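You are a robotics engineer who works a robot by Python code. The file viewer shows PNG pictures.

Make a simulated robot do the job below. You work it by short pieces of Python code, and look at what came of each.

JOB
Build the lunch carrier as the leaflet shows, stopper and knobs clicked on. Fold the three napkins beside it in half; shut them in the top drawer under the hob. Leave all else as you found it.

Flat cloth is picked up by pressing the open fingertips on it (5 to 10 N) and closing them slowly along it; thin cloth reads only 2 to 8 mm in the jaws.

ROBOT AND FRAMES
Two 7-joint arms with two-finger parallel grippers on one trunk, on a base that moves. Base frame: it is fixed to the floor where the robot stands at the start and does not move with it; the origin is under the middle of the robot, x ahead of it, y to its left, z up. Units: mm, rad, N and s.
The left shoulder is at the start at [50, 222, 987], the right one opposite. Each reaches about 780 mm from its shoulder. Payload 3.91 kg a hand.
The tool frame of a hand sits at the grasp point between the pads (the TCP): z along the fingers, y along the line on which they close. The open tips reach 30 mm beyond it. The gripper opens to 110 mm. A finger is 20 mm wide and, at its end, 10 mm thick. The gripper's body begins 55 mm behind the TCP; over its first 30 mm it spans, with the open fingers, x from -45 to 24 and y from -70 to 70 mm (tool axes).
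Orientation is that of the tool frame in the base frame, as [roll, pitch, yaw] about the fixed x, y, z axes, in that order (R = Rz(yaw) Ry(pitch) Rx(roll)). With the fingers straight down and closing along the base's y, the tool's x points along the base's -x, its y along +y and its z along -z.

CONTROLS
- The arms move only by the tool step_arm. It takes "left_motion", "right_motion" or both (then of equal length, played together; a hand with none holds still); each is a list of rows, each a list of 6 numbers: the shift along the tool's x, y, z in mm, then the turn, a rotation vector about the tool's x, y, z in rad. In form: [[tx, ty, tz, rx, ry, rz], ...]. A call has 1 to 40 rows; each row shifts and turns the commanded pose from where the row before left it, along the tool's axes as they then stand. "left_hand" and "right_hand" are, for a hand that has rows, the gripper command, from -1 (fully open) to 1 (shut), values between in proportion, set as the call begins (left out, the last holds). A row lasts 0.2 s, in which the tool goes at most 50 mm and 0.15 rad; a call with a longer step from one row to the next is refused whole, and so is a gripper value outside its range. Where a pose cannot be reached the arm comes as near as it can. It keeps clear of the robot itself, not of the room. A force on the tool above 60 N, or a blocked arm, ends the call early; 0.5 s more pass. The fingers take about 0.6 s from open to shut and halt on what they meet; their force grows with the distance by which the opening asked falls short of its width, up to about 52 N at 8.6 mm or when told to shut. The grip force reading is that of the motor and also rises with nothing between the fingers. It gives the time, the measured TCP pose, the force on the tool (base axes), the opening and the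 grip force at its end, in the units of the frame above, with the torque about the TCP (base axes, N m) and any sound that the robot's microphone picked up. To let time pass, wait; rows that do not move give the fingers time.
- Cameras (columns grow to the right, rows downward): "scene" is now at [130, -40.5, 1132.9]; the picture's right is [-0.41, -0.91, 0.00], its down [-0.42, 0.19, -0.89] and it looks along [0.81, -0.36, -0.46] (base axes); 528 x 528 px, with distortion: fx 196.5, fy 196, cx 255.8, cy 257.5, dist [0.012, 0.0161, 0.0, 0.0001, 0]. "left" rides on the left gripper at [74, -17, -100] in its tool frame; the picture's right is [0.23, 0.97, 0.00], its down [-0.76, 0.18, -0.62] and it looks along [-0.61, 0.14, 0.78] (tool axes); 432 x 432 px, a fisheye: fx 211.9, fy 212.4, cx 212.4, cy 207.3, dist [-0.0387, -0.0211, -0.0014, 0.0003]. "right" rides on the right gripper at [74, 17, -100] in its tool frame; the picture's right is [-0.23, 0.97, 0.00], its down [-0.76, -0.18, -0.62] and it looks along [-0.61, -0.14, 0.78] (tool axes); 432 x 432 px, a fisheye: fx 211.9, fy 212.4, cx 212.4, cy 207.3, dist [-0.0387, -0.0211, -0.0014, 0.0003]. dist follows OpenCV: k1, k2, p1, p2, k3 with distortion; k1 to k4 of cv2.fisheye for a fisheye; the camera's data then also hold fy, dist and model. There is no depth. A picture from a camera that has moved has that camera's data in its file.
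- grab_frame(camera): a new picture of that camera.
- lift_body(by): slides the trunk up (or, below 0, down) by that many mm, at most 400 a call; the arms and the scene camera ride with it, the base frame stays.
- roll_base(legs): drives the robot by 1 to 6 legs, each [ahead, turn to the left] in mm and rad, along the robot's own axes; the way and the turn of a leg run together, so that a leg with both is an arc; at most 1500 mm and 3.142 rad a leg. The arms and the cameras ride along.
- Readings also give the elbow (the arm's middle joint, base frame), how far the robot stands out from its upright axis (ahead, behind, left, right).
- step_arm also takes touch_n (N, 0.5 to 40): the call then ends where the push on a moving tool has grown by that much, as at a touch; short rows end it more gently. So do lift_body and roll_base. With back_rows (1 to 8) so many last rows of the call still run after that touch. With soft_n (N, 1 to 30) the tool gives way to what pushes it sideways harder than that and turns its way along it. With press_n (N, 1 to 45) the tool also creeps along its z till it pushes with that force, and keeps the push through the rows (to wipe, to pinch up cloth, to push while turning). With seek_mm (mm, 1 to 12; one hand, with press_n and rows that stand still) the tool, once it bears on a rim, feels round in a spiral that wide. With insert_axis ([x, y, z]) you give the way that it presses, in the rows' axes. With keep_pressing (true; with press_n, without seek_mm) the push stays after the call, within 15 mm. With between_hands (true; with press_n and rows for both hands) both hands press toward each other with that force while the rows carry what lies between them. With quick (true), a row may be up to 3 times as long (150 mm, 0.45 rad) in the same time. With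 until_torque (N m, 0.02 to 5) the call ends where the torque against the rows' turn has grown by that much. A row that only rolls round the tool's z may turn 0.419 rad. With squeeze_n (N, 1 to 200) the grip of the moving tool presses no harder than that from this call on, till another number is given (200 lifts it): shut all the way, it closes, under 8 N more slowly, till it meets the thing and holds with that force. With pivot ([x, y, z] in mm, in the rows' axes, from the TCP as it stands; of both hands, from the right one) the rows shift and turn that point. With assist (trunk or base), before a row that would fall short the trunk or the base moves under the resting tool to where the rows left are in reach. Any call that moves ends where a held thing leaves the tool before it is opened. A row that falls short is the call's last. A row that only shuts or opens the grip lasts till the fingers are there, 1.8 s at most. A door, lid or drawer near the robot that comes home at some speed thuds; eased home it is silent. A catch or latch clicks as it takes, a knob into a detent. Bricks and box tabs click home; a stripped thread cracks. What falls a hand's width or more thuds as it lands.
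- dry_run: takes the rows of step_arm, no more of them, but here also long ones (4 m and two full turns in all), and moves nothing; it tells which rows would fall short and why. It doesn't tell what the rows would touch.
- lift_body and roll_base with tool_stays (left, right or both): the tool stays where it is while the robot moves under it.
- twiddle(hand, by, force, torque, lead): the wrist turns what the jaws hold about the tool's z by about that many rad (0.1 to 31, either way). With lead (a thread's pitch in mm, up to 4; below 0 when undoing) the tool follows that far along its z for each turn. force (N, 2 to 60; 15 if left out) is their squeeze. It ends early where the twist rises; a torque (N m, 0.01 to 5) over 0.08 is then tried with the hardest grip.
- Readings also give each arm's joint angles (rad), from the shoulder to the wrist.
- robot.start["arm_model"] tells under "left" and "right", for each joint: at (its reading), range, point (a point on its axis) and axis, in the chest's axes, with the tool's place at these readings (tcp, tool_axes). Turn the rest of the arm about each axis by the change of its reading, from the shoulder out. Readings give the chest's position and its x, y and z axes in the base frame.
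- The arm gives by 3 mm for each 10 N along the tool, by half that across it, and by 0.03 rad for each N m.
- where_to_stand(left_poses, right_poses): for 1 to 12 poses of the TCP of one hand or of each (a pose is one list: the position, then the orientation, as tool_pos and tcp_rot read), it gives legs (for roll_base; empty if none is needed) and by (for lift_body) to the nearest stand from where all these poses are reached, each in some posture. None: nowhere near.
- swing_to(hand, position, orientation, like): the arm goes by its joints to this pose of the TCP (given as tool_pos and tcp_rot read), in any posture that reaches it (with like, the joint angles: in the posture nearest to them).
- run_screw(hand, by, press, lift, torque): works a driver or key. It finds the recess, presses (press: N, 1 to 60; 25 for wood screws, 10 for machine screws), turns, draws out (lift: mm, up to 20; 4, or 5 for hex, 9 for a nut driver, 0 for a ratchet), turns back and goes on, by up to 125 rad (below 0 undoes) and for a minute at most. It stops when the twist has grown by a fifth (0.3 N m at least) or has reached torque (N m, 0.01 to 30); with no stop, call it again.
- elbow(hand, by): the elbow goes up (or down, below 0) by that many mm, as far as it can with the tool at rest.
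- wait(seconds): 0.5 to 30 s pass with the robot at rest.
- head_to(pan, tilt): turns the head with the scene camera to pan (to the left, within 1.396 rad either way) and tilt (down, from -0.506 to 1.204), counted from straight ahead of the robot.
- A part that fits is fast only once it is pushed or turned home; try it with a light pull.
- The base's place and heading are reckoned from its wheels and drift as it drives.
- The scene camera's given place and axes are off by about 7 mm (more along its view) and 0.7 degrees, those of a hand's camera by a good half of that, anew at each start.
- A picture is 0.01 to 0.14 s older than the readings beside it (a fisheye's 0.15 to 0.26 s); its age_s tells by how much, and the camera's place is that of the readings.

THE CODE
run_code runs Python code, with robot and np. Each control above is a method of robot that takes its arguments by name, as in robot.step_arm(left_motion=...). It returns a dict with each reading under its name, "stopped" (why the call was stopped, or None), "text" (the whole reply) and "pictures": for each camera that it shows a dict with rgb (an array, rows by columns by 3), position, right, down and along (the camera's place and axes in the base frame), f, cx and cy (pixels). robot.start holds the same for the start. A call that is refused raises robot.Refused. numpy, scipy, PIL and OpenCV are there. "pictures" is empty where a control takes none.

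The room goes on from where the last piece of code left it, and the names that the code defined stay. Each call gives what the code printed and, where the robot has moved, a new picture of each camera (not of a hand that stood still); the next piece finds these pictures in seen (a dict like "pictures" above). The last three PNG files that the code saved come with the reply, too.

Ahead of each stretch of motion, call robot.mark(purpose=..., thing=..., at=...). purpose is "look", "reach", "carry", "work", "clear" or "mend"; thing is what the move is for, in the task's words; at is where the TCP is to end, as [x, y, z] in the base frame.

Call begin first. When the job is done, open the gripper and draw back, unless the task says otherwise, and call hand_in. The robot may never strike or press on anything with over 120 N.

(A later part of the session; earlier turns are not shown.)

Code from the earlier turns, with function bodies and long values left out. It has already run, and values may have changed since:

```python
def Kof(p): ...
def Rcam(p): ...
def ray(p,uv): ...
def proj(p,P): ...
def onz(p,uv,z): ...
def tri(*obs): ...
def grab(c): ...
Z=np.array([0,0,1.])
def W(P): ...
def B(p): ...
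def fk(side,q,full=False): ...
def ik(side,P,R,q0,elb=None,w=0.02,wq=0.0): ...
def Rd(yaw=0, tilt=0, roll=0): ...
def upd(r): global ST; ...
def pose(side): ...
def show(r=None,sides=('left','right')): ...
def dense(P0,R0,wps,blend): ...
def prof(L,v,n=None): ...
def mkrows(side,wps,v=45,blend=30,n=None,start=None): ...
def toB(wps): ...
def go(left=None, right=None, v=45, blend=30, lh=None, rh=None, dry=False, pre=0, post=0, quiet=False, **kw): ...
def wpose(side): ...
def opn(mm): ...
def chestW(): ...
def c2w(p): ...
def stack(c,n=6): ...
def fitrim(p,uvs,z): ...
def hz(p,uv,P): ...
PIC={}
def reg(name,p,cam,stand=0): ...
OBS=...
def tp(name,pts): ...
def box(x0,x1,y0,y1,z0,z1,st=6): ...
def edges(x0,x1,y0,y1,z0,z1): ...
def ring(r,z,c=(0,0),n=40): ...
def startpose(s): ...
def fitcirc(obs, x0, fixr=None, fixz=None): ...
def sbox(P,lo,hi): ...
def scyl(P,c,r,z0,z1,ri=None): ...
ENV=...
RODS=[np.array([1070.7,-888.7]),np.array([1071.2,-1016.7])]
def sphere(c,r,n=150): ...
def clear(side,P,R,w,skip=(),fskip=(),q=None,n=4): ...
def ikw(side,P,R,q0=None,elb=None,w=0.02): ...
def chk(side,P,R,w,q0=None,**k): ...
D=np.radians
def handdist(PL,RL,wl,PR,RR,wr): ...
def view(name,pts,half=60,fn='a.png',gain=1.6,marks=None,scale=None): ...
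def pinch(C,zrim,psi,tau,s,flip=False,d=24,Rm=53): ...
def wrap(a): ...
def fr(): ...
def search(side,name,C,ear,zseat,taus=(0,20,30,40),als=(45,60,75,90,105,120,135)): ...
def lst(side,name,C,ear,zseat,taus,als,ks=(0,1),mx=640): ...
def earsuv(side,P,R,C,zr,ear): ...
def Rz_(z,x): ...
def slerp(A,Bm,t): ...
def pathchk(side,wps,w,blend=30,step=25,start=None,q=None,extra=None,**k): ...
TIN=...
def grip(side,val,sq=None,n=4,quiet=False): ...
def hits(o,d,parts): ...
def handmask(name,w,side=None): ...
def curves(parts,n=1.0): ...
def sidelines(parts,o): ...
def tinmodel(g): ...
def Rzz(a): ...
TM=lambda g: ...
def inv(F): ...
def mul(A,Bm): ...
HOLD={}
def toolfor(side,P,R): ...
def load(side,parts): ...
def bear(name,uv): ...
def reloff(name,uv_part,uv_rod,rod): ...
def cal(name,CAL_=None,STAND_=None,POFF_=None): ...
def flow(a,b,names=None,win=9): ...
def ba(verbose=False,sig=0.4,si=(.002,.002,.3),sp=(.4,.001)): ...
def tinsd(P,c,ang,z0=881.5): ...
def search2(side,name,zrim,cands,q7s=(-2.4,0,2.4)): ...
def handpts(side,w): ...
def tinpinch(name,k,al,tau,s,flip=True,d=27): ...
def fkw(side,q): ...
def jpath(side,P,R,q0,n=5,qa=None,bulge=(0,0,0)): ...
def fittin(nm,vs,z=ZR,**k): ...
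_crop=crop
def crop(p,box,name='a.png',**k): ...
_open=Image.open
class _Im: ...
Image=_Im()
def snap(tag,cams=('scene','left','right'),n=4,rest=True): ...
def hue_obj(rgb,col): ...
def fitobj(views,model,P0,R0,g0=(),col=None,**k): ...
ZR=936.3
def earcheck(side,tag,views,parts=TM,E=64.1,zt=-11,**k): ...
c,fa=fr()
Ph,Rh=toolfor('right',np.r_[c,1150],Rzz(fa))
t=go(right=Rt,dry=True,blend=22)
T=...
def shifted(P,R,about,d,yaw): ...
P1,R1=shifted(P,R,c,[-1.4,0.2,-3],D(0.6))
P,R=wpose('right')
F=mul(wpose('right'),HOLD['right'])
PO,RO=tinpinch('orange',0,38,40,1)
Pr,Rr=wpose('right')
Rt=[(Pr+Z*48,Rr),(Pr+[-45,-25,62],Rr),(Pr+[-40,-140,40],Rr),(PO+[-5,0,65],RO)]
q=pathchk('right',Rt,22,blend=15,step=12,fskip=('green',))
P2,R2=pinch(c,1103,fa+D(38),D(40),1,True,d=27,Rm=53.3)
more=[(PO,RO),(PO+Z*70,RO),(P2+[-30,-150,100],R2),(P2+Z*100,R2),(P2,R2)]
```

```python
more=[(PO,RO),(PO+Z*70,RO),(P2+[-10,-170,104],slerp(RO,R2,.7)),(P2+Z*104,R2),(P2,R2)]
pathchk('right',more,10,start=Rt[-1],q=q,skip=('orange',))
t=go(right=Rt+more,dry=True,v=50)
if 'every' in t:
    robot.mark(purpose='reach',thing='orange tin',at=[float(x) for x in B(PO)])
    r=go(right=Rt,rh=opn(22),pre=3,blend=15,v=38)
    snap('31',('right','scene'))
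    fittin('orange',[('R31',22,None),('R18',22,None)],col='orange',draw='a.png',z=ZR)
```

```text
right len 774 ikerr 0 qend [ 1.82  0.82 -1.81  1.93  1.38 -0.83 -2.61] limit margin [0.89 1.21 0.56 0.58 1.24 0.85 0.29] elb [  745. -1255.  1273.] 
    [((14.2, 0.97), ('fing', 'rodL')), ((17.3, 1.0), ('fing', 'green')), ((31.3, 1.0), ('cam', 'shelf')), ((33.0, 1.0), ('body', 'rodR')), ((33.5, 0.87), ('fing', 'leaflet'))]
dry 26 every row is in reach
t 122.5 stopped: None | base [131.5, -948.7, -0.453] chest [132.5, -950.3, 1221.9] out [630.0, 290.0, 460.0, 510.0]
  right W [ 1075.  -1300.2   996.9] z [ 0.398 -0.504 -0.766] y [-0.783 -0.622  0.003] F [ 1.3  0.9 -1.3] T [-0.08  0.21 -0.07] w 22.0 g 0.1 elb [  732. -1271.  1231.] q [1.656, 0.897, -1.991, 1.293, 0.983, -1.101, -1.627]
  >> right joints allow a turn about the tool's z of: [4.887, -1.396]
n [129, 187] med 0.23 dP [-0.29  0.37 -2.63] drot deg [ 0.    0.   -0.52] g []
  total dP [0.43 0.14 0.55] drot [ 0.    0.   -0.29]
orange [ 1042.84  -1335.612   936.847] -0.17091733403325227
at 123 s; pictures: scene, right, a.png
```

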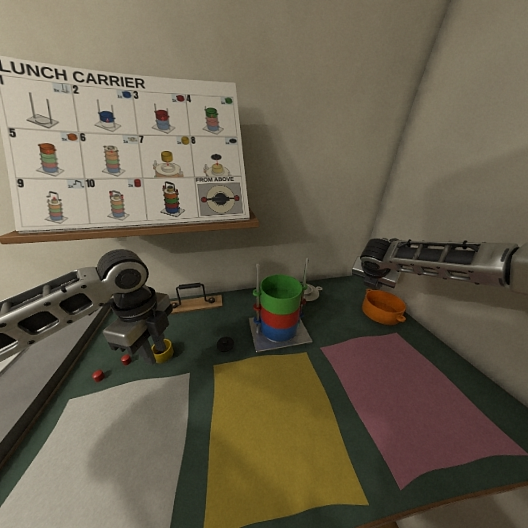

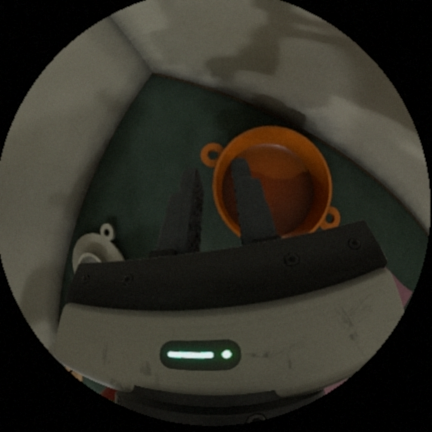

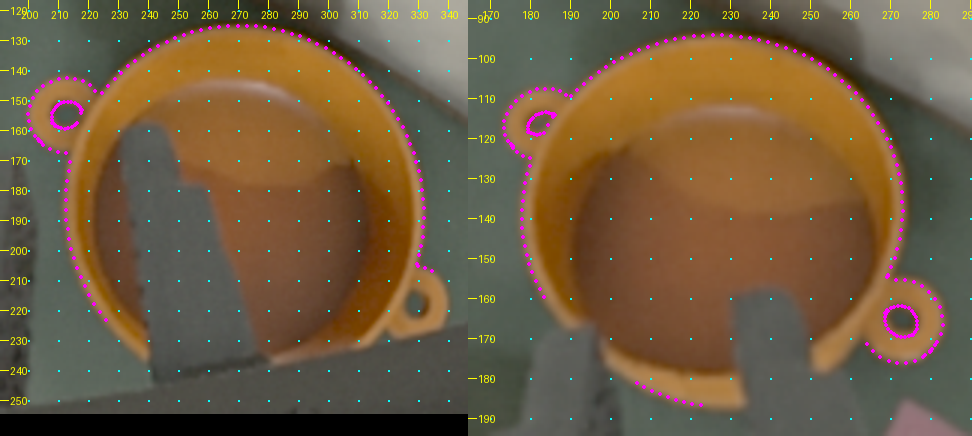

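```python
ang=TIN['orange'][1]+D(.1);TIN['orange']=(TIN['orange'][0],ang)
PO,RO=tinpinch('orange',0,38,40,1)
r=go(right=[(PO+Z*45,RO),(PO+Z*33,RO)],v=20,blend=8,quiet=True)
r=go(right=[(PO,RO)],v=6,touch_n=8)
if r['stopped'] is None:
    r=grip('right',1,35)
    snap('32',('right',),rest=False)
    C0=TIN['orange'][0]
    FO=fitobj([('R32',6,None)],TM,np.r_[C0,ZR],Rzz(ang),col='orange',sp=(3,3,1.5),sr=(.003,.003,.02),thr=3,draw='b.png')
```

```text
t 125.6 stopped: None | base [131.5, -948.7, -0.453] chest [132.4, -950.3, 1221.9] out [630.0, 290.0, 460.0, 500.0]
  right W [ 1079.6 -1299.9   932.7] z [ 0.399 -0.506 -0.765] y [-0.789 -0.615 -0.005] F [ 2.6  1.1 -0.7] T [-0.07  0.3  -0.16] w 22.0 g 0.1 elb [  747. -1257.  1200.] q [1.506, 0.827, -1.991, 1.175, 0.925, -0.988, -1.543]
  >> right joints allow a turn about the tool's z of: [4.887, -1.571]
t 127.2 stopped: None | base [131.5, -948.7, -0.453] chest [132.5, -950.3, 1221.9] out [630.0, 290.0, 460.0, 500.0]
  right W [ 1079.7 -1300.1   933.2] z [ 0.398 -0.504 -0.766] y [-0.788 -0.616 -0.004] F [3.8 0.9 1. ] T [ 0.09  0.55 -0.18] w 6.1 g 44.7 elb [  748. -1257.  1200.] q [1.508, 0.826, -1.99, 1.173, 0.929, -0.99, -1.546]
  >> right joints allow a turn about the tool's z of: [4.887, -1.571]
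n [104] med 0.15 dP [-0.11  1.11 -0.57] drot deg [ 0.06  0.02 -0.87] g []
  total dP [-1.83 -0.4   0.29] drot [ 0.12  0.08 -2.17]
at 127 s; pictures: scene, right, b.png
```

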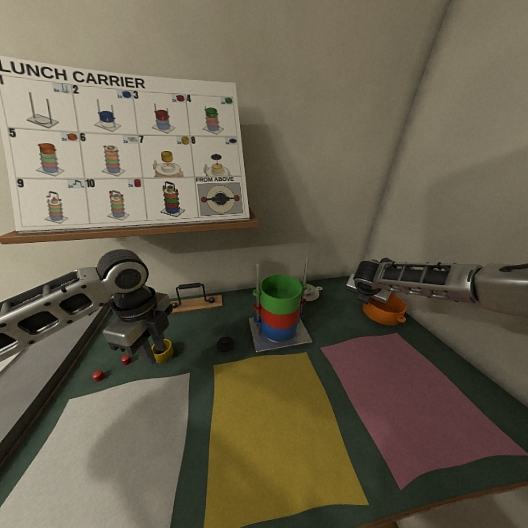

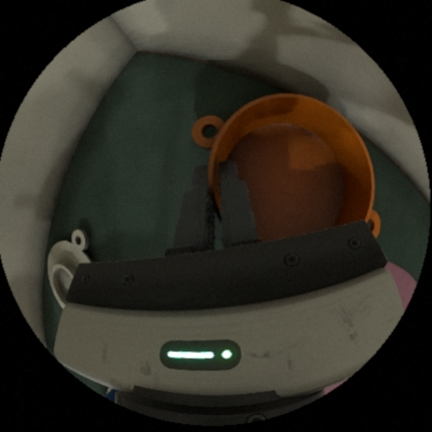

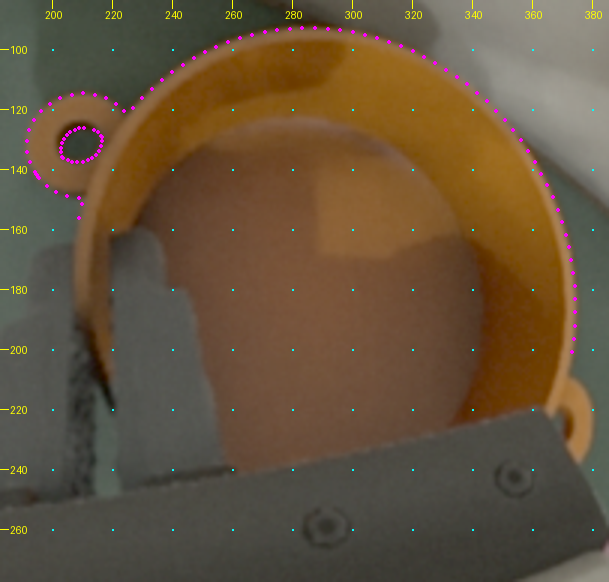

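```python
M=np.vstack([ring(11.9,-11,(-64.1,0),30),ring(5.1,-11,(-64.1,0),20),ring(54.8,0,n=200)])
crop(PIC['R32'],(350,190,395,250),'b.png',gain=2,scale=12,marks=proj(cal('R32'),FO[0]+M@FO[1].T))
HOLD['right']=mul(inv(PIC['R32']['tool']),FO[:2])
Pr,Rr=wpose('right');Ph,Rh=toolfor('right',np.r_[c,1150],Rzz(fa))
Rt=[(Pr+[-3,4,75],Rr),(Ph+[-10,-170,56],slerp(Rr,Rh,.7)),(Ph+[0,0,56],Rh),(Ph+Z*36,Rh)]
q=pathchk('right',Rt,7,blend=22,skip=('orange','table'),extra=load('right',TM(0)),step=10)
t=go(right=Rt+[(Ph-Z*50,Rh)],dry=True,blend=22)
```

```text
right len 639 ikerr 0 qend [ 1.95  0.81 -1.69  1.86  1.63 -0.98 -2.77] limit margin [0.9  1.21 0.57 0.58 1.2  0.85 0.22] elb [  738. -1253.  1301.] 
    [((8.3, 1.0), ('load', 'rodL')), ((8.3, 1.0), ('load', 'rodR')), ((17.9, 0.97), ('load', 'shelf')), ((32.1, 0.97), ('fing', 'leaflet')), ((36.3, 0.95), ('load', 'leaflet'))]
dry 18 every row is in reach
at 127 s; pictures: scene, b.png
```

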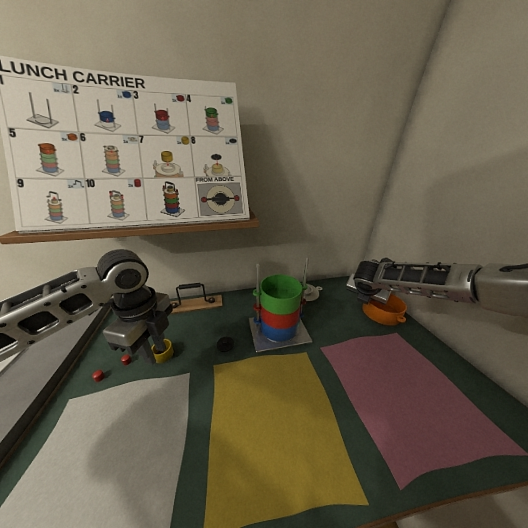

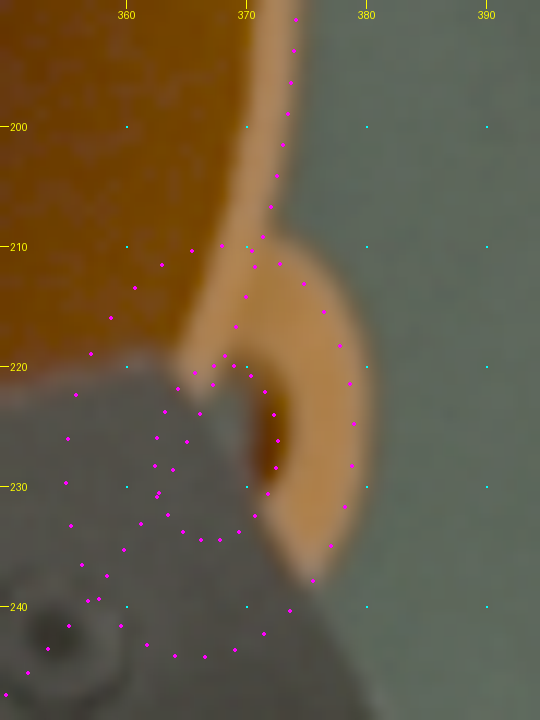

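```python
Pn,Rn=shifted(FO[0],FO[1],FO[0]+FO[1]@[64.1,0,0],[0,0,0],D(.4))
HOLD['right']=mul(inv(PIC['R32']['tool']),(Pn,Rn))
Ph,Rh=toolfor('right',np.r_[c,1150],Rzz(fa))
Rt=[(Pr+[-3,4,75],Rr),(Ph+[-10,-170,56],slerp(Rr,Rh,.7)),(Ph+[0,0,56],Rh),(Ph+Z*36,Rh)]
robot.mark(purpose='carry',thing='orange tin onto the rods',at=[float(x) for x in B(Ph+Z*(1103-1150))])
r=go(right=Rt,blend=22,v=40,quiet=True)
r=go(right=[(Ph,Rh)],v=14)
snap('33',('right','scene'))
Pt,Rt_=earcheck('right','33',[('R33',6,None)],col='orange')
view('R33',T[0],28,'b.png',marks=T,gain=2,scale=14);view('S33',T,25,'c.png',marks=T,gain=1.7)
```

```text
t 132.2 stopped: None | base [131.5, -948.7, -0.453] chest [132.6, -950.4, 1222.9] out [530.0, 290.0, 460.0, 490.0]
  right W [1002.3 -942.4 1146.1] z [ 0.493  0.415 -0.765] y [ 0.638 -0.77  -0.007] F [ 3.9 -3.7 -0.4] T [0.06 0.3  0.54] w 6.1 g 45.2 elb [  739. -1255.  1290.] q [1.902, 0.824, -1.752, 1.901, 1.546, -0.902, -2.726]
  >> right joints allow a turn about the tool's z of: [5.585, -0.175]
n [100] med 0.19 dP [ 0.23 -0.31 -1.03] drot deg [ 0.39 -0.48 -0.35] g []
  total dP [-1.16  0.19 -0.11] drot [ 0.65 -0.34 -0.05]
pos [1038.4 -979.8 1149.6] tilt [ 0.015 -0.006  1.   ] ears-rods [[-0.8, 0.1], [-0.7, -0.1]] z [1139.  1138.2]
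at 133 s; pictures: scene, right, a.png, b.png, c.png
```

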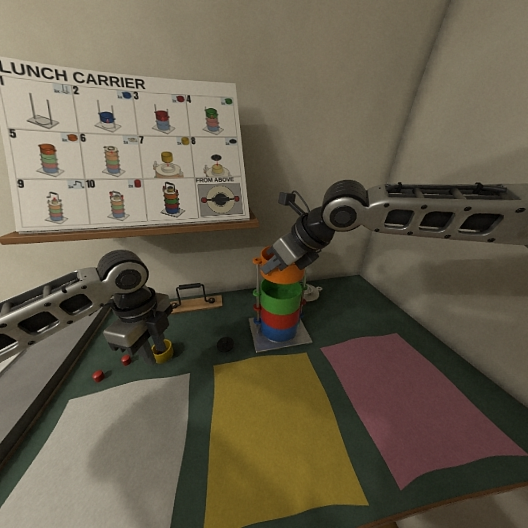

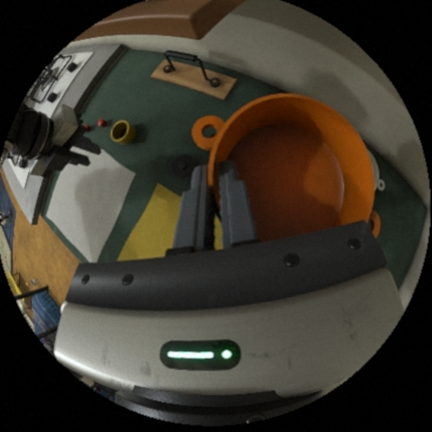

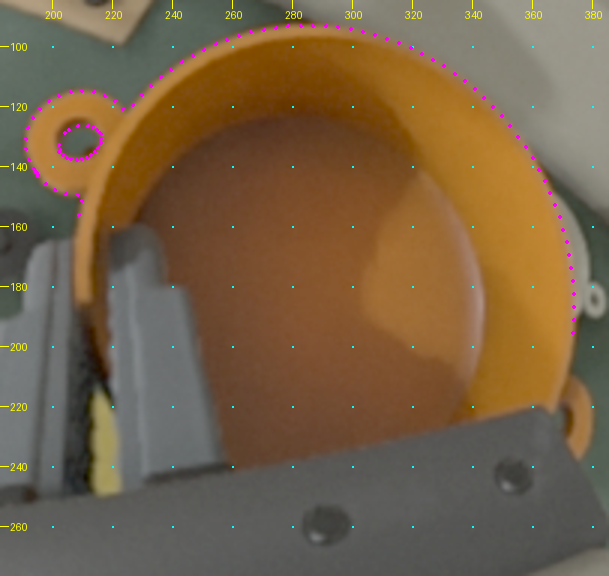

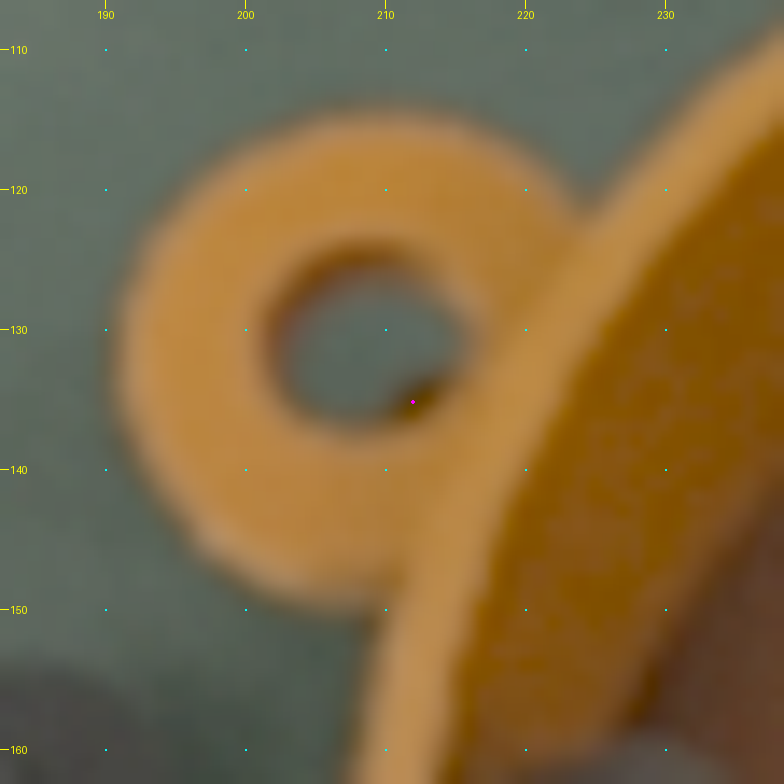

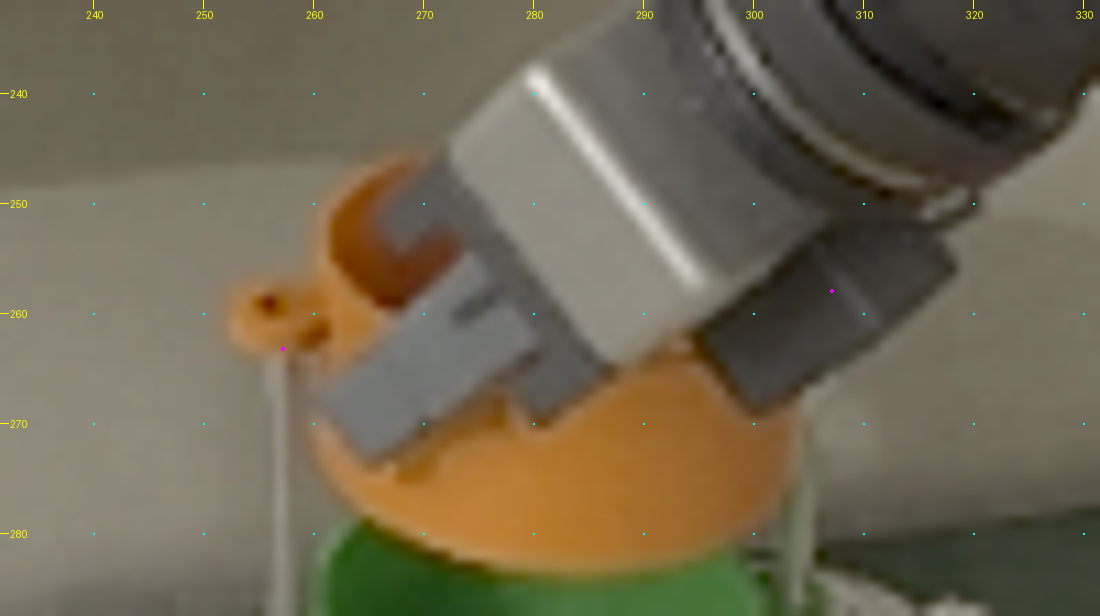

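```python
P,R=wpose('right')
P1=P+[0.4,-1.2,-3]
r=go(right=[(P1,R),(P1-Z*33,R)],v=5,blend=0,touch_n=7)
snap('34',('right','scene'),3)
view('R34',T[0],35,'a.png',gain=2,scale=8);view('R34',T[1],35,'b.png',gain=2,scale=8);view('S34',T,25,'c.png',gain=1.7)
```

```text
t 134.8 stopped: None | base [131.5, -948.7, -0.453] chest [132.6, -950.4, 1223.8] out [530.0, 290.0, 460.0, 490.0]
  right W [1002.3 -943.5 1110.8] z [ 0.492  0.414 -0.766] y [ 0.638 -0.77  -0.007] F [ 2.7 -3.7 -0.7] T [0.06 0.23 0.51] w 6.1 g 44.5 elb [  742. -1257.  1278.] q [1.847, 0.829, -1.803, 1.923, 1.456, -0.831, -2.69]
  >> right joints allow a turn about the tool's z of: [5.76, -0.349]
at 135 s; pictures: scene, right, a.png, b.png, c.png
```

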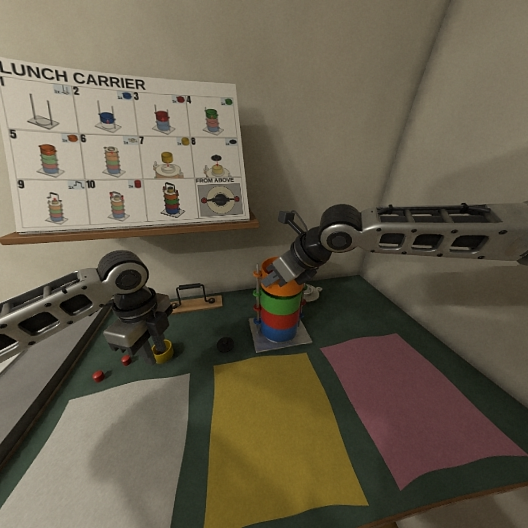

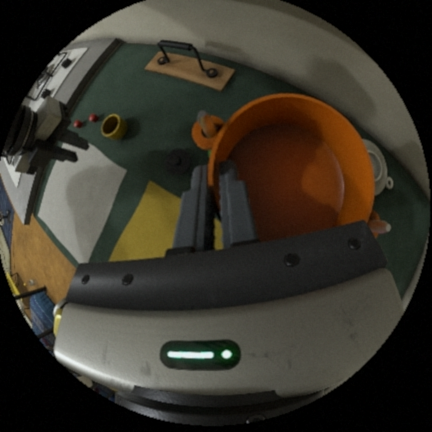

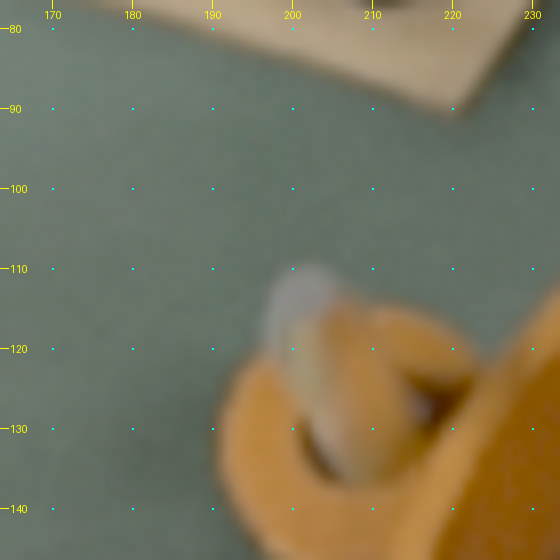

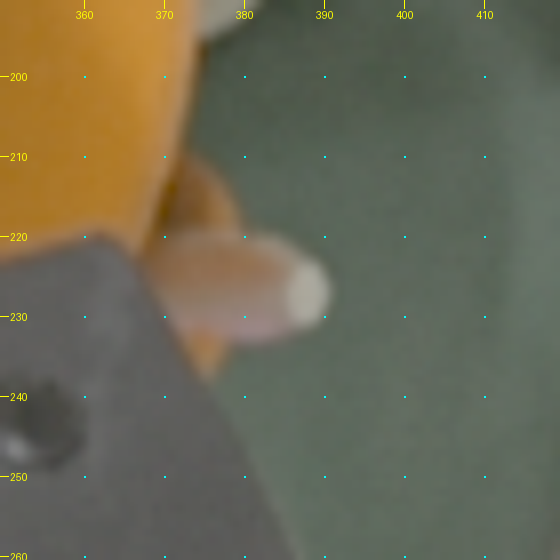

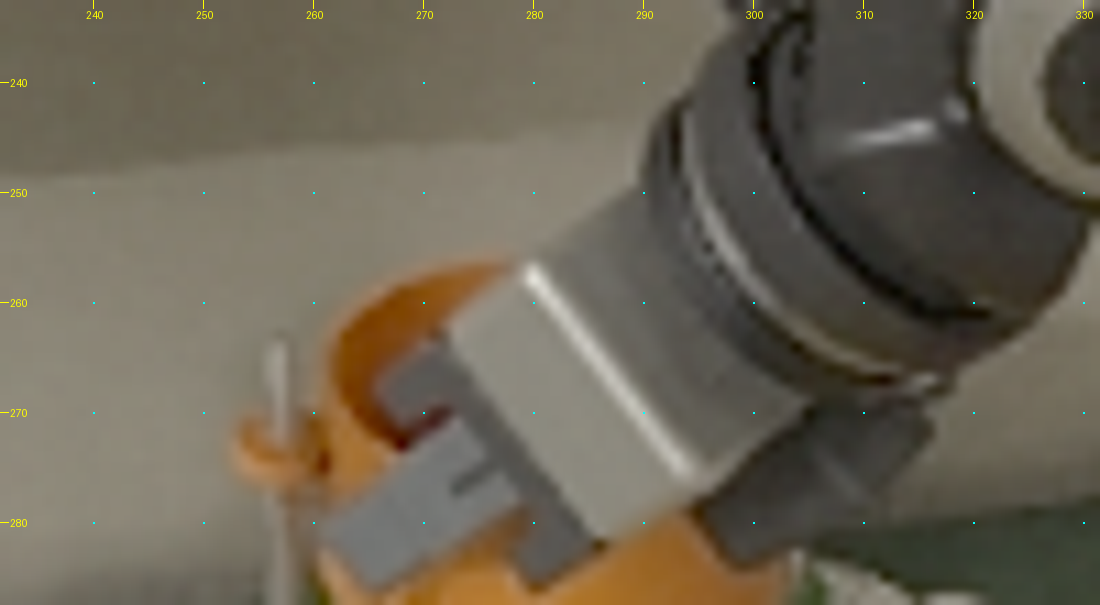

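```python
OBS['R34']=dict(tL=(201.8,113.3),tR=(387.8,227))
P,R=wpose('right')
r=go(right=[(np.r_[P[:2],1088],None)],v=3,touch_n=8)
F=mul(wpose('right'),HOLD['right']);print(F[0])
ims=[]
for k in('R27','R25','L24','R8','L8','R30'):
    uv=proj(cal(k),[1193,-1130,892]);h=55
    b=(int(uv[0]-h),int(uv[1]-h),int(uv[0]+h),int(uv[1]+h));_crop(PIC[k],b,'/tmp/t.bmp',scale=4,gain=1.6);ims.append(np.array(_open('/tmp/t.bmp')))
Image.fromarray(np.vstack([np.hstack(ims[:3]),np.hstack(ims[3:])])).save('a.png')
```

```text
t 137.4 stopped: stopped in row 8 (right hand): the force on the tool changed by as much as was asked; the commanded pose now lies on the row's line, as far along as the tool got | base [131.5, -948.7, -0.453] chest [132.3, -950.2, 1223.7] out [530.0, 290.0, 460.0, 490.0]
  right W [1002.1 -943.  1098.9] z [ 0.496  0.408 -0.766] y [ 0.639 -0.769  0.004] F [ 2.8 -4.   1.7] T [0.04 0.27 0.4 ] w 6.1 g 44.8 elb [  743. -1256.  1273.] q [1.822, 0.827, -1.812, 1.929, 1.41, -0.817, -2.672]
  >> right joints allow a turn about the tool's z of: [5.76, -0.349]
  >> stopped in row 8 (right hand): the force on the tool changed by as much as was asked; the commanded pose now lies on the row's line, as far along as the tool got
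[1039.526 -980.588 1102.738]
Traceback (most recent call last):
  File "code77", line 9, in <module>
    Image.fromarray(np.vstack([np.hstack(ims[:3]),np.hstack(ims[3:])])).save('a.png')
                               ~~~~~~~~~^^^^^^^^^
ValueError: all the input array dimensions except for the concatenation axis must match exactly, but along dimension 0, the array at index 0 has size 440 and the array at index 2 has size 436
at 137 s; pictures: scene, right
```

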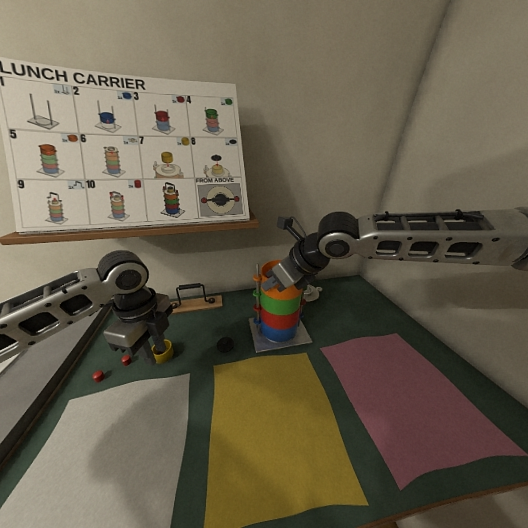

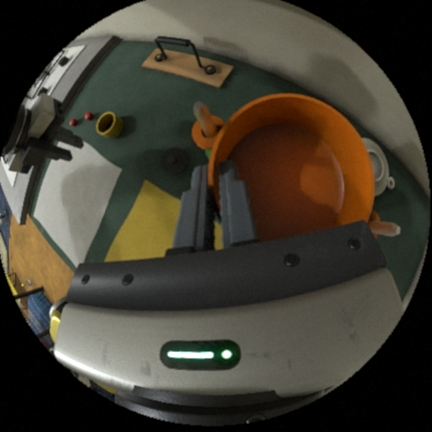

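```python
def montage(keys,pt,h=55,sc=4,fn='a.png',marks=None,gain=1.6,cols=3):
    ims=[]
    for k in keys:
        uv=proj(cal(k),pt).round().astype(int);b=(uv[0]-h,uv[1]-h,uv[0]+h,uv[1]+h)
        _crop(PIC[k],b,'/tmp/t.bmp',scale=sc,gain=gain,marks=None if marks is None else proj(cal(k),marks));ims.append(np.array(_open('/tmp/t.bmp')))
    while len(ims)%cols: ims.append(ims[0]*0)
    Image.fromarray(np.vstack([np.hstack(ims[i:i+cols]) for i in range(0,len(ims),cols)])).save(fn)
montage(('R27','R25','L24','R8','L8','R30'),[1193,-1130,892])
TIN['orange']=(c,fa,1048.3)
def lidmodel(g):
    Ro,T_,E,re,rh,zt,zb,Rr,Hr=g
    return [(0,0,Ro,0,-T_,0),(E,0,re,rh,zb,zt),(-E,0,re,rh,zb,zt),(0,0,Rr,0,0,Hr)]
GL=np.array([54.8,4,64.1,11.9,5.1,0,-5,29,10.])
PLd,RLd,gl=fitobj([('R25',22,None,[(115,140,235,260)]),('L24',6,None),('R30',6,None,[(135,35,225,62),(160,60,225,130)])],lidmodel,np.array([1193.2,-1130,890.]),Rzz(D(92.9)),GL,sg=[1,2,.2,.5,.3,2,2,.01,.01],sp=(3,3,2),sr=(1e-4,1e-4,.05),draw='b.png')
print(PLd)
print(fitcirc([('R29',[(172,95.5),(178,84.5),(189,80.5),(201.3,90),(196,101),(183,106)]),('S13',[(297.3,289),(302,284),(311.5,289),(307,293.5)])],[1193,-1130,903,29]))
```

```text
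n [278, 335, 111] med 0.24 dP [-0.27 -0.91 -0.87] drot deg [0.   0.   1.39] g [55.39  0.09 64.2  11.76  4.44  1.75  0.27 29.   10.  ]
[ 1192.928 -1130.913   889.125]
(array([ 1190.9, -1131. ,   901.3,    28.6]), np.float64(0.29))
at 137 s; pictures: a.png, b.png
```

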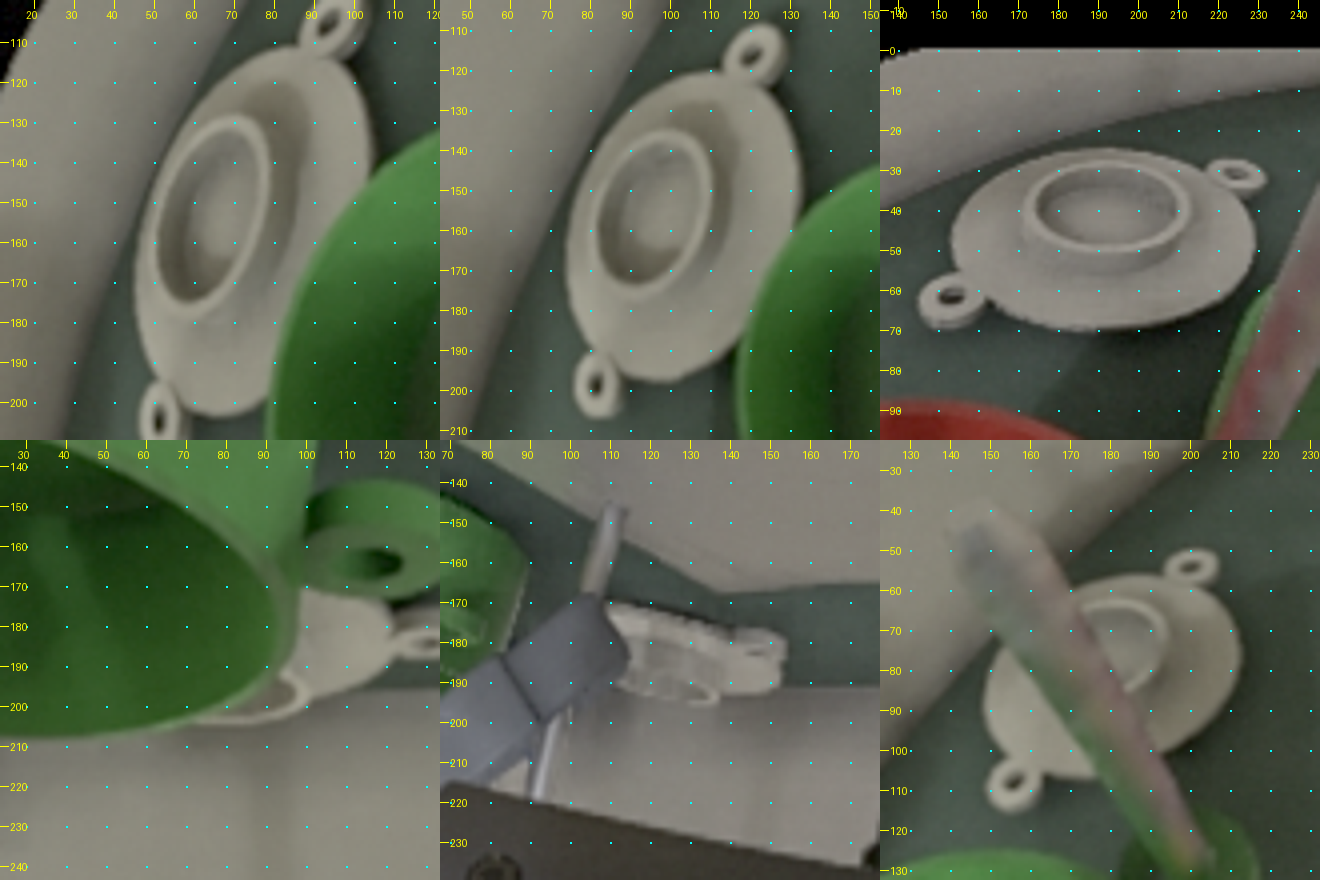

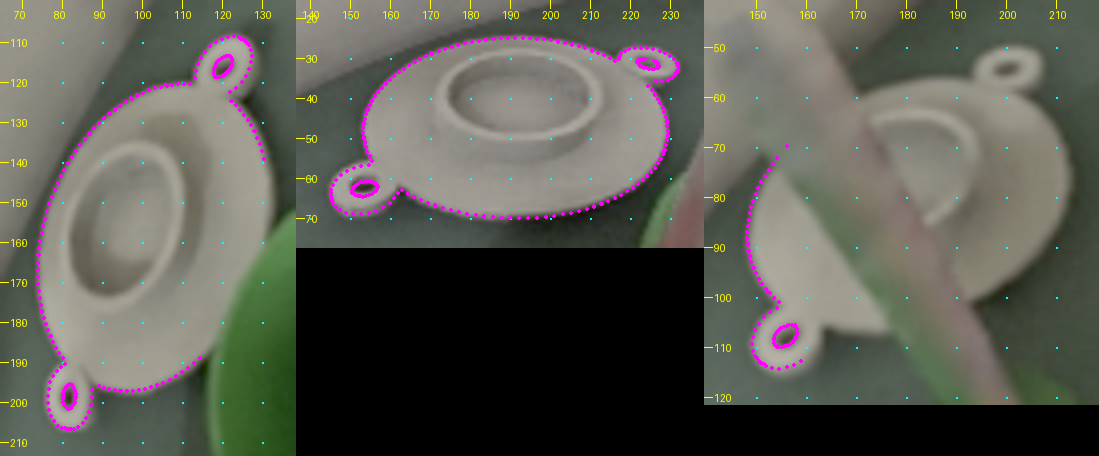

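```python
def lean(az,tau,flip=True):
    th=np.array([np.cos(D(az)),np.sin(D(az)),0]);t=D(tau)
    z=-(np.cos(t)*Z+np.sin(t)*th);x=np.cos(t)*th-np.sin(t)*Z
    return Rz_(z,-x if flip else x),th
def cylgrip(C,zlow,az,tau,flip=True,s=2.5):
    # pads on a vertical cylinder at C; lowest fingertip corner at height zlow, s behind the axis
    R,th=lean(az,tau,flip);t=D(tau)
    tip=np.r_[C[:2],zlow]+th*(s-10*np.cos(t))+Z*10*np.sin(t)
    return tip-30*R[:,2],R
CLd=np.array([1192.7,-1130.9]);aL=D(94.2)
PLi,RLi=cylgrip(CLd,892,190,36,s=3.5)
Pr,Rr=wpose('right')
Rt=[(Pr+Z*50,Rr),(Pr+[-10,-60,82],Rr),(Pr+[40,-200,60],slerp(Rr,RLi,.6)),(PLi+[-15,-25,130],RLi),(PLi+[-3,-3,55],RLi)]
ENV['lid']=lambda P:np.minimum(scyl(P,CLd,55,881,890),scyl(P,CLd,29,881,902))
q=pathchk('right',Rt[:2],22,blend=15,step=10,fskip=('orange',))
q=pathchk('right',Rt[2:]+[(PLi,RLi)],80,start=Rt[1],q=q,blend=15,step=12)
go(right=Rt+[(PLi,RLi)],dry=True)
```

```text
right len 120 ikerr 0 qend [ 1.96  0.99 -1.71  1.91  1.69 -1.   -2.93] limit margin [1.01 1.23 0.75 0.58 1.17 1.01 0.07] elb [  699. -1287.  1289.] 
    [((16.9, 0.0), ('fing', 'rodL')), ((17.2, 0.0), ('fing', 'green')), ((22.9, 0.0), ('body', 'orange')), ((32.2, 0.0), ('body', 'rodR')), ((33.0, 0.08), ('cam', 'shelf'))]
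right len 452 ikerr 6.8999999999999995 qend [ 1.39  0.55 -1.82  0.84  1.57 -0.59 -2.98] limit margin [1.01 0.95 0.75 0.61 1.17 0.88 0.02] elb [  795. -1193.  1173.] 
    [((2.0, 1.0), ('fing', 'lid')), ((10.0, 1.0), ('fing', 'table')), ((18.8, 0.24), ('fing', 'rodR')), ((37.6, 0.19), ('fing', 'orange')), ((44.1, 1.0), ('fing', 'back'))]
dry 14 right hand would fall short: row 12, 13, 14 (row 12: joint 7 at its end (1 is at the shoulder); short by 10.0 mm and 0.0 rad; another posture of the arm reaches the last pose; with assist the robot looks for a place from which the rows are in reach)
at 137 s; pictures: scene
```

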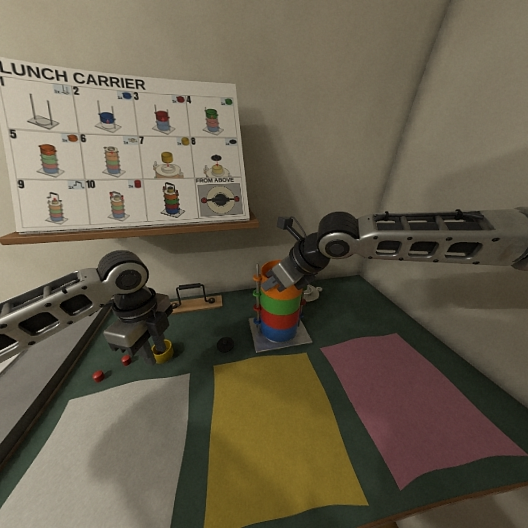

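```python
for az,tau in((180,36),(174,36),(180,32),(168,36)):
    PLi,RLi=cylgrip(CLd,892,az,tau,s=3.5)
    Rt=[(Pr+Z*50,Rr),(Pr+[-10,-60,82],slerp(Rr,RLi,.25)),(Pr+[40,-200,60],slerp(Rr,RLi,.9)),(PLi+[-15,-25,130],RLi),(PLi+[-3,-3,55],RLi)]
    print(az,tau);q=pathchk('right',Rt[:2],22,blend=15,step=10,fskip=('orange',))
    q=pathchk('right',Rt[2:]+[(PLi,RLi)],80,start=Rt[1],q=q,blend=15,step=12,fskip=('lid',),skip=('table',))
    go(right=Rt+[(PLi,RLi)],dry=True)
```

```text
180 36
right len 120 ikerr 0 qend [ 2.    0.96 -1.74  1.95  1.57 -1.03 -2.66] limit margin [0.96 1.23 0.75 0.57 1.29 0.97 0.28] elb [  703. -1282.  1299.] 
    [((16.9, 0.0), ('fing', 'rodL')), ((17.2, 0.0), ('fing', 'green')), ((22.9, 0.0), ('body', 'orange')), ((32.2, 0.0), ('body', 'rodR')), ((33.0, 0.08), ('cam', 'shelf'))]
right len 452 ikerr 0 qend [ 1.41  0.51 -1.87  0.82  1.47 -0.61 -2.71] limit margin [0.96 0.91 0.69 0.57 1.29 0.9  0.29] elb [  802. -1181.  1176.] 
    [((11.2, 0.24), ('fing', 'rodR')), ((26.7, 0.98), ('wrist', 'orange')), ((33.3, 1.0), ('wrist', 'green')), ((34.5, 1.0), ('wrist', 'rodR')), ((35.3, 1.0), ('fore', 'orange'))]
dry 14 every row is in reach
174 36
right len 120 ikerr 0 qend [ 2.01  0.96 -1.75  1.96  1.55 -1.04 -2.61] limit margin [0.96 1.23 0.75 0.56 1.31 0.97 0.29] elb [  703. -1281.  1300.] 
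    [((16.9, 0.0), ('fing', 'rodL')), ((17.2, 0.0), ('fing', 'green')), ((22.9, 0.0), ('body', 'orange')), ((32.2, 0.0), ('body', 'rodR')), ((33.0, 0.08), ('cam', 'shelf'))]
right len 473 ikerr 0 qend [ 1.43  0.49 -1.9   0.83  1.36 -0.64 -2.5 ] limit margin [0.96 0.89 0.66 0.56 1.31 0.87 0.39] elb [  805. -1176.  1178.] 
    [((9.2, 0.25), ('fing', 'rodR')), ((14.8, 0.96), ('wrist', 'orange')), ((22.3, 1.0), ('wrist', 'rodR')), ((23.0, 1.0), ('fore', 'orange')), ((23.3, 1.0), ('wrist', 'green'))]
dry 15 every row is in reach
180 32
right len 120 ikerr 0 qend [ 2.01  0.95 -1.74  1.94  1.59 -1.05 -2.66] limit margin [0.96 1.23 0.75 0.58 1.27 0.96 0.28] elb [  704. -1280.  1300.] 
    [((16.9, 0.0), ('fing', 'rodL')), ((17.2, 0.0), ('fing', 'green')), ((22.9, 0.0), ('body', 'orange')), ((32.2, 0.0), ('body', 'rodR')), ((33.0, 0.08), ('cam', 'shelf'))]
right len 454 ikerr 0 qend [ 1.41  0.45 -1.84  0.7   1.58 -0.7  -2.85] limit margin [0.96 0.85 0.71 0.58 1.27 0.85 0.16] elb [  809. -1166.  1174.] 
    [((11.6, 0.24), ('fing', 'rodR')), ((31.5, 0.98), ('wrist', 'orange')), ((35.9, 0.21), ('fing', 'orange')), ((36.9, 1.0), ('fore', 'orange')), ((39.3, 1.0), ('wrist', 'rodR'))]
dry 14 every row is in reach
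168 36
right len 126 ikerr 0 qend [ 2.01  0.95 -1.75  1.96  1.53 -1.05 -2.57] limit margin [0.95 1.23 0.75 0.55 1.32 0.96 0.29] elb [  704. -1280.  1301.] 
    [((16.9, 0.0), ('fing', 'rodL')), ((17.2, 0.0), ('fing', 'green')), ((22.9, 0.0), ('body', 'orange')), ((32.2, 0.0), ('body', 'rodR')), ((33.0, 0.08), ('cam', 'shelf'))]
right len 496 ikerr 0 qend [ 1.43  0.46 -1.92  0.83  1.28 -0.68 -2.32] limit margin [0.95 0.86 0.65 0.55 1.33 0.84 0.43] elb [  809. -1168.  1180.] 
    [((3.5, 0.97), ('wrist', 'orange')), ((7.9, 0.27), ('fing', 'rodR')), ((11.1, 1.0), ('fore', 'orange')), ((11.2, 0.99), ('wrist', 'rodR')), ((13.1, 1.0), ('wrist', 'green'))]
dry 16 every row is in reach
at 137 s; pictures: scene
```

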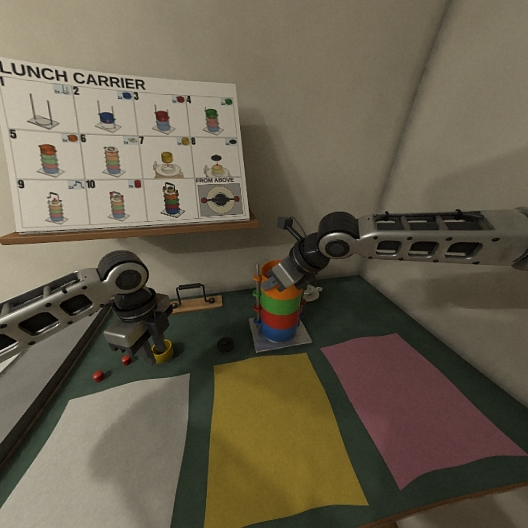

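```python
PLi,RLi=cylgrip(CLd,892,182,36,s=3.5)
A=[(Pr+Z*50,Rr),(Pr+[-10,-60,88],slerp(Rr,RLi,.25)),(Pr+[40,-200,75],slerp(Rr,RLi,.9))]
Bq=[(PLi+[-15,-25,130],RLi),(PLi+[-3,-3,50],RLi)]
q=pathchk('right',A,22,blend=15,step=10,fskip=('orange',));q=pathchk('right',Bq,80,start=A[-1],q=q,step=12)
t=go(right=A+Bq+[(PLi,RLi)],dry=True)
if 'every' in t:
    robot.mark(purpose='reach',thing='lid',at=[float(x) for x in B(PLi)])
    r=go(right=A,rh=opn(22),pre=3,blend=15,v=40,quiet=True)
    r=go(right=Bq,rh=opn(80),v=35)
    snap('35',('right','scene'))
    GL=np.array([55.2,2,64.1,11.8,4.9,1.5,-2,29,12.])
    PLd,RLd,gl=fitobj([('R35',80,None),('R25',22,None,[(115,140,235,260)])],lidmodel,np.r_[CLd,889.5],Rzz(aL),GL,sg=[1,1,.2,.5,.3,1,1,.01,.01],sp=(3,3,1.5),sr=(1e-4,1e-4,.05),draw='b.png')
    print(PLd)
    crop(PIC['R35'],(120,110,320,260),'a.png',gain=1.3,scale=6,marks=proj(cal('R35'),np.vstack([ring(29,901.5,PLd[:2],60),ring(29,890,PLd[:2],30)])))
```

```text
right len 273 ikerr 0 qend [ 2.01  1.05 -1.81  1.7   1.49 -1.13 -2.6 ] limit margin [0.95 1.23 0.75 0.58 1.28 0.88 0.28] elb [  682. -1297.  1289.] 
    [((16.9, 0.0), ('fing', 'rodL')), ((17.2, 0.0), ('fing', 'green')), ((22.9, 0.0), ('body', 'orange')), ((26.2, 0.73), ('fing', 'rodR')), ((32.2, 0.0), ('body', 'rodR'))]
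right len 259 ikerr 0 qend [ 1.52  0.58 -1.86  0.94  1.49 -0.69 -2.74] limit margin [0.96 0.98 0.7  0.81 1.35 0.88 0.25] elb [  794. -1200.  1204.] 
    [((38.8, 1.0), ('wrist', 'orange')), ((40.3, 1.0), ('wrist', 'rodR')), ((40.9, 1.0), ('fing', 'lid')), ((42.7, 0.32), ('body', 'rodR')), ((47.6, 0.0), ('fing', 'rodR'))]
dry 15 every row is in reach
t 142.8 stopped: None | base [131.5, -948.7, -0.453] chest [132.6, -950.3, 1223.2] out [720.0, 290.0, 460.0, 430.0]
  right W [ 1177.6 -1134.4   973.1] z [ 0.587  0.017 -0.809] y [ 0.039 -0.999  0.007] F [ 2.7 -2.7  0.4] T [0.1 0.2 0.2] w 80.0 g 0.1 elb [  795. -1200.  1204.] q [1.518, 0.579, -1.862, 0.935, 1.484, -0.691, -2.744]
  >> right joints allow a turn about the tool's z of: [5.76, -0.175]
n [132, 322] med 0.14 dP [-0.24 -0.4  -0.61] drot deg [-0.   -0.   -0.29] g [55.71  0.18 64.01 11.99  4.32  2.03  1.72 29.   12.  ]
[ 1192.462 -1131.304   888.886]
at 143 s; pictures: scene, right, b.png, a.png
```

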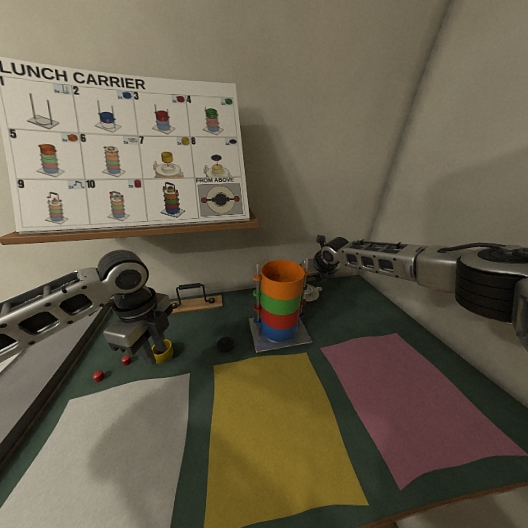

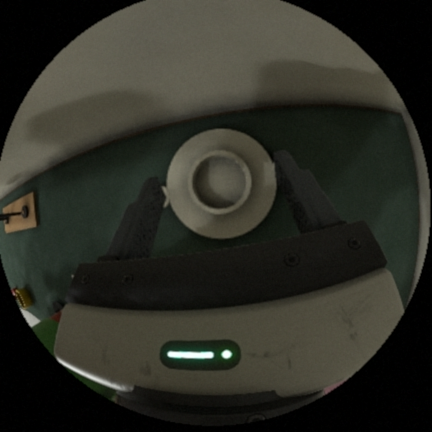

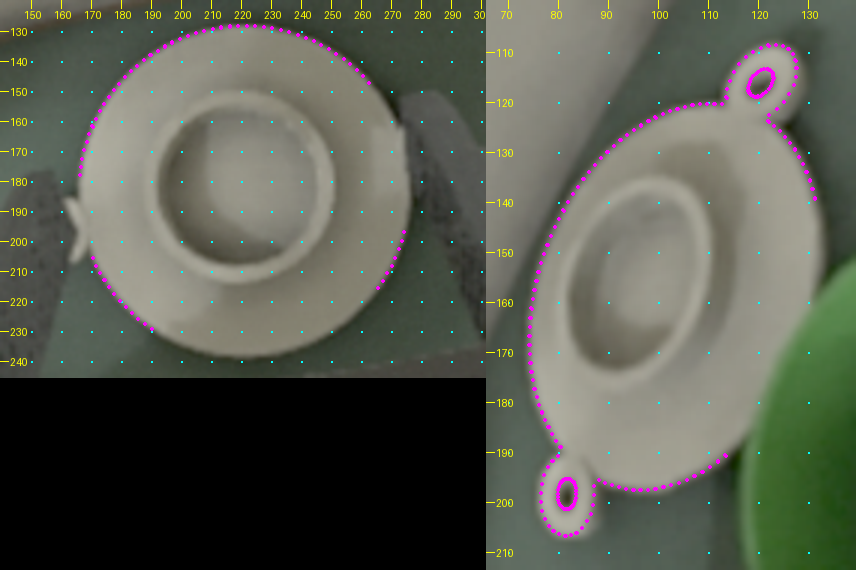

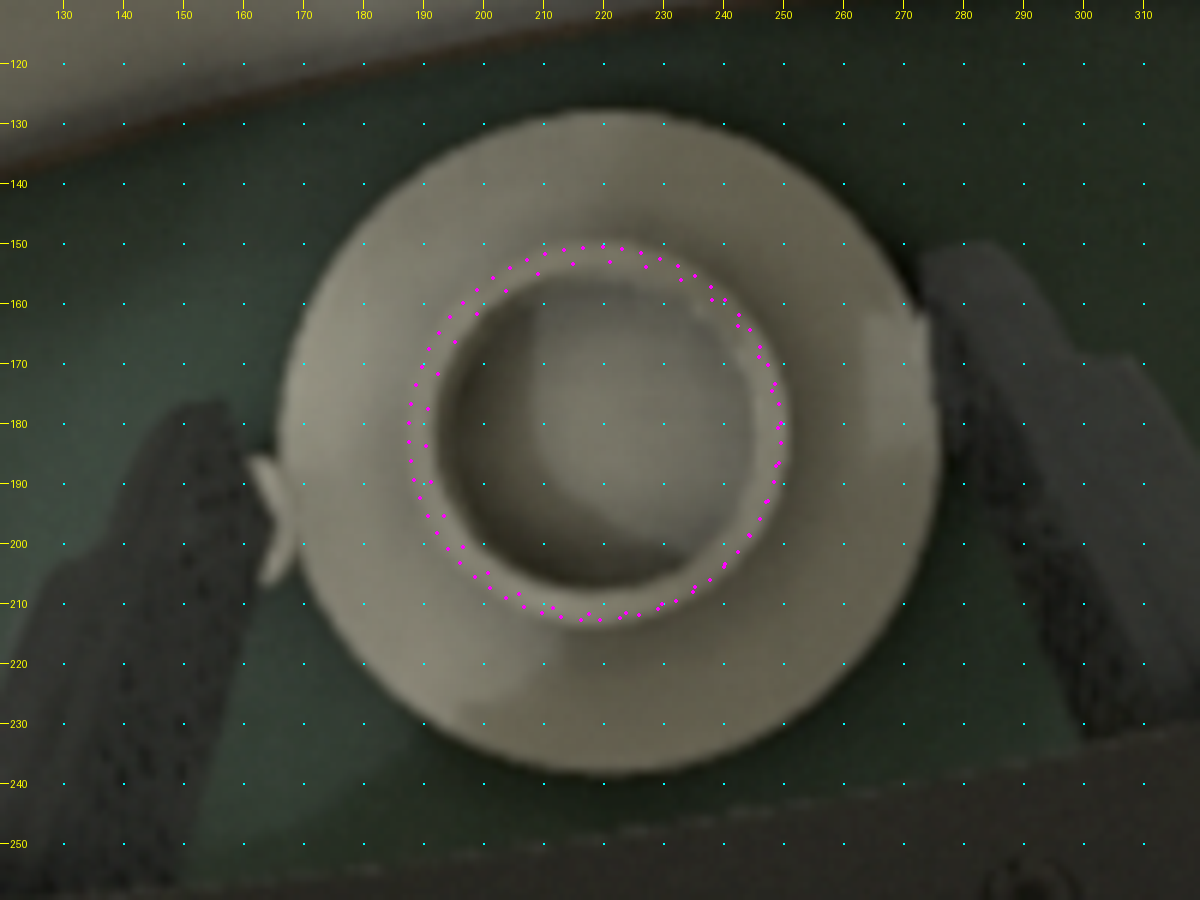

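```python
CLd=PLd[:2]+[0,-0.3];aL=np.arctan2(RLd[1,0],RLd[0,0]);print(np.degrees(aL))
PLi,RLi=cylgrip(CLd,891.5,182,36,s=3)
r=go(right=[(PLi+Z*25,RLi),(PLi+Z*14,RLi)],v=15,blend=6,quiet=True,rh=opn(76))
r=go(right=[(PLi,RLi)],v=4,touch_n=7)
r=grip('right',1,35)
snap('36',('right',))
GL=np.array([55.5,1,64.1,11.9,4.8,1.7,-0.5,30,12.]);LM=lambda g:lidmodel(GL)
FL=fitobj([('R36',60,None)],LM,np.r_[CLd,889.2],Rzz(aL),sp=(3,3,1.5),sr=(.005,.005,.03),thr=3,draw='b.png')
```

```text
93.91093758225102
t 146.0 stopped: None | base [131.5, -948.7, -0.453] chest [132.4, -950.3, 1223.2] out [720.0, 290.0, 460.0, 420.0]
  right W [ 1179.7 -1132.4   922.5] z [ 0.59   0.022 -0.807] y [ 0.033 -0.999 -0.003] F [ 1.8 -0.9 -1.1] T [-0.01  0.01  0.2 ] w 76.0 g 0.0 elb [  800. -1184.  1173.] q [1.401, 0.518, -1.834, 0.815, 1.485, -0.607, -2.784]
  >> right joints allow a turn about the tool's z of: [5.76, -0.175]
t 147.8 stopped: None | base [131.5, -948.7, -0.453] chest [132.4, -950.3, 1223.2] out [720.0, 290.0, 460.0, 420.0]
  right W [ 1179.6 -1132.2   922.3] z [ 0.59   0.022 -0.807] y [ 0.033 -0.999 -0.003] F [ 1.7 -1.8 -0.3] T [0.07 0.05 0.27] w 58.3 g 30.9 elb [  800. -1184.  1173.] q [1.401, 0.518, -1.834, 0.815, 1.485, -0.607, -2.782]
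  >> right joints allow a turn about the tool's z of: [5.76, -0.175]
n [114] med 0.11 dP [ 0.03 -1.19  0.33] drot deg [ 0.23 -0.11  0.25] g []
at 148 s; pictures: scene, right, b.png
```

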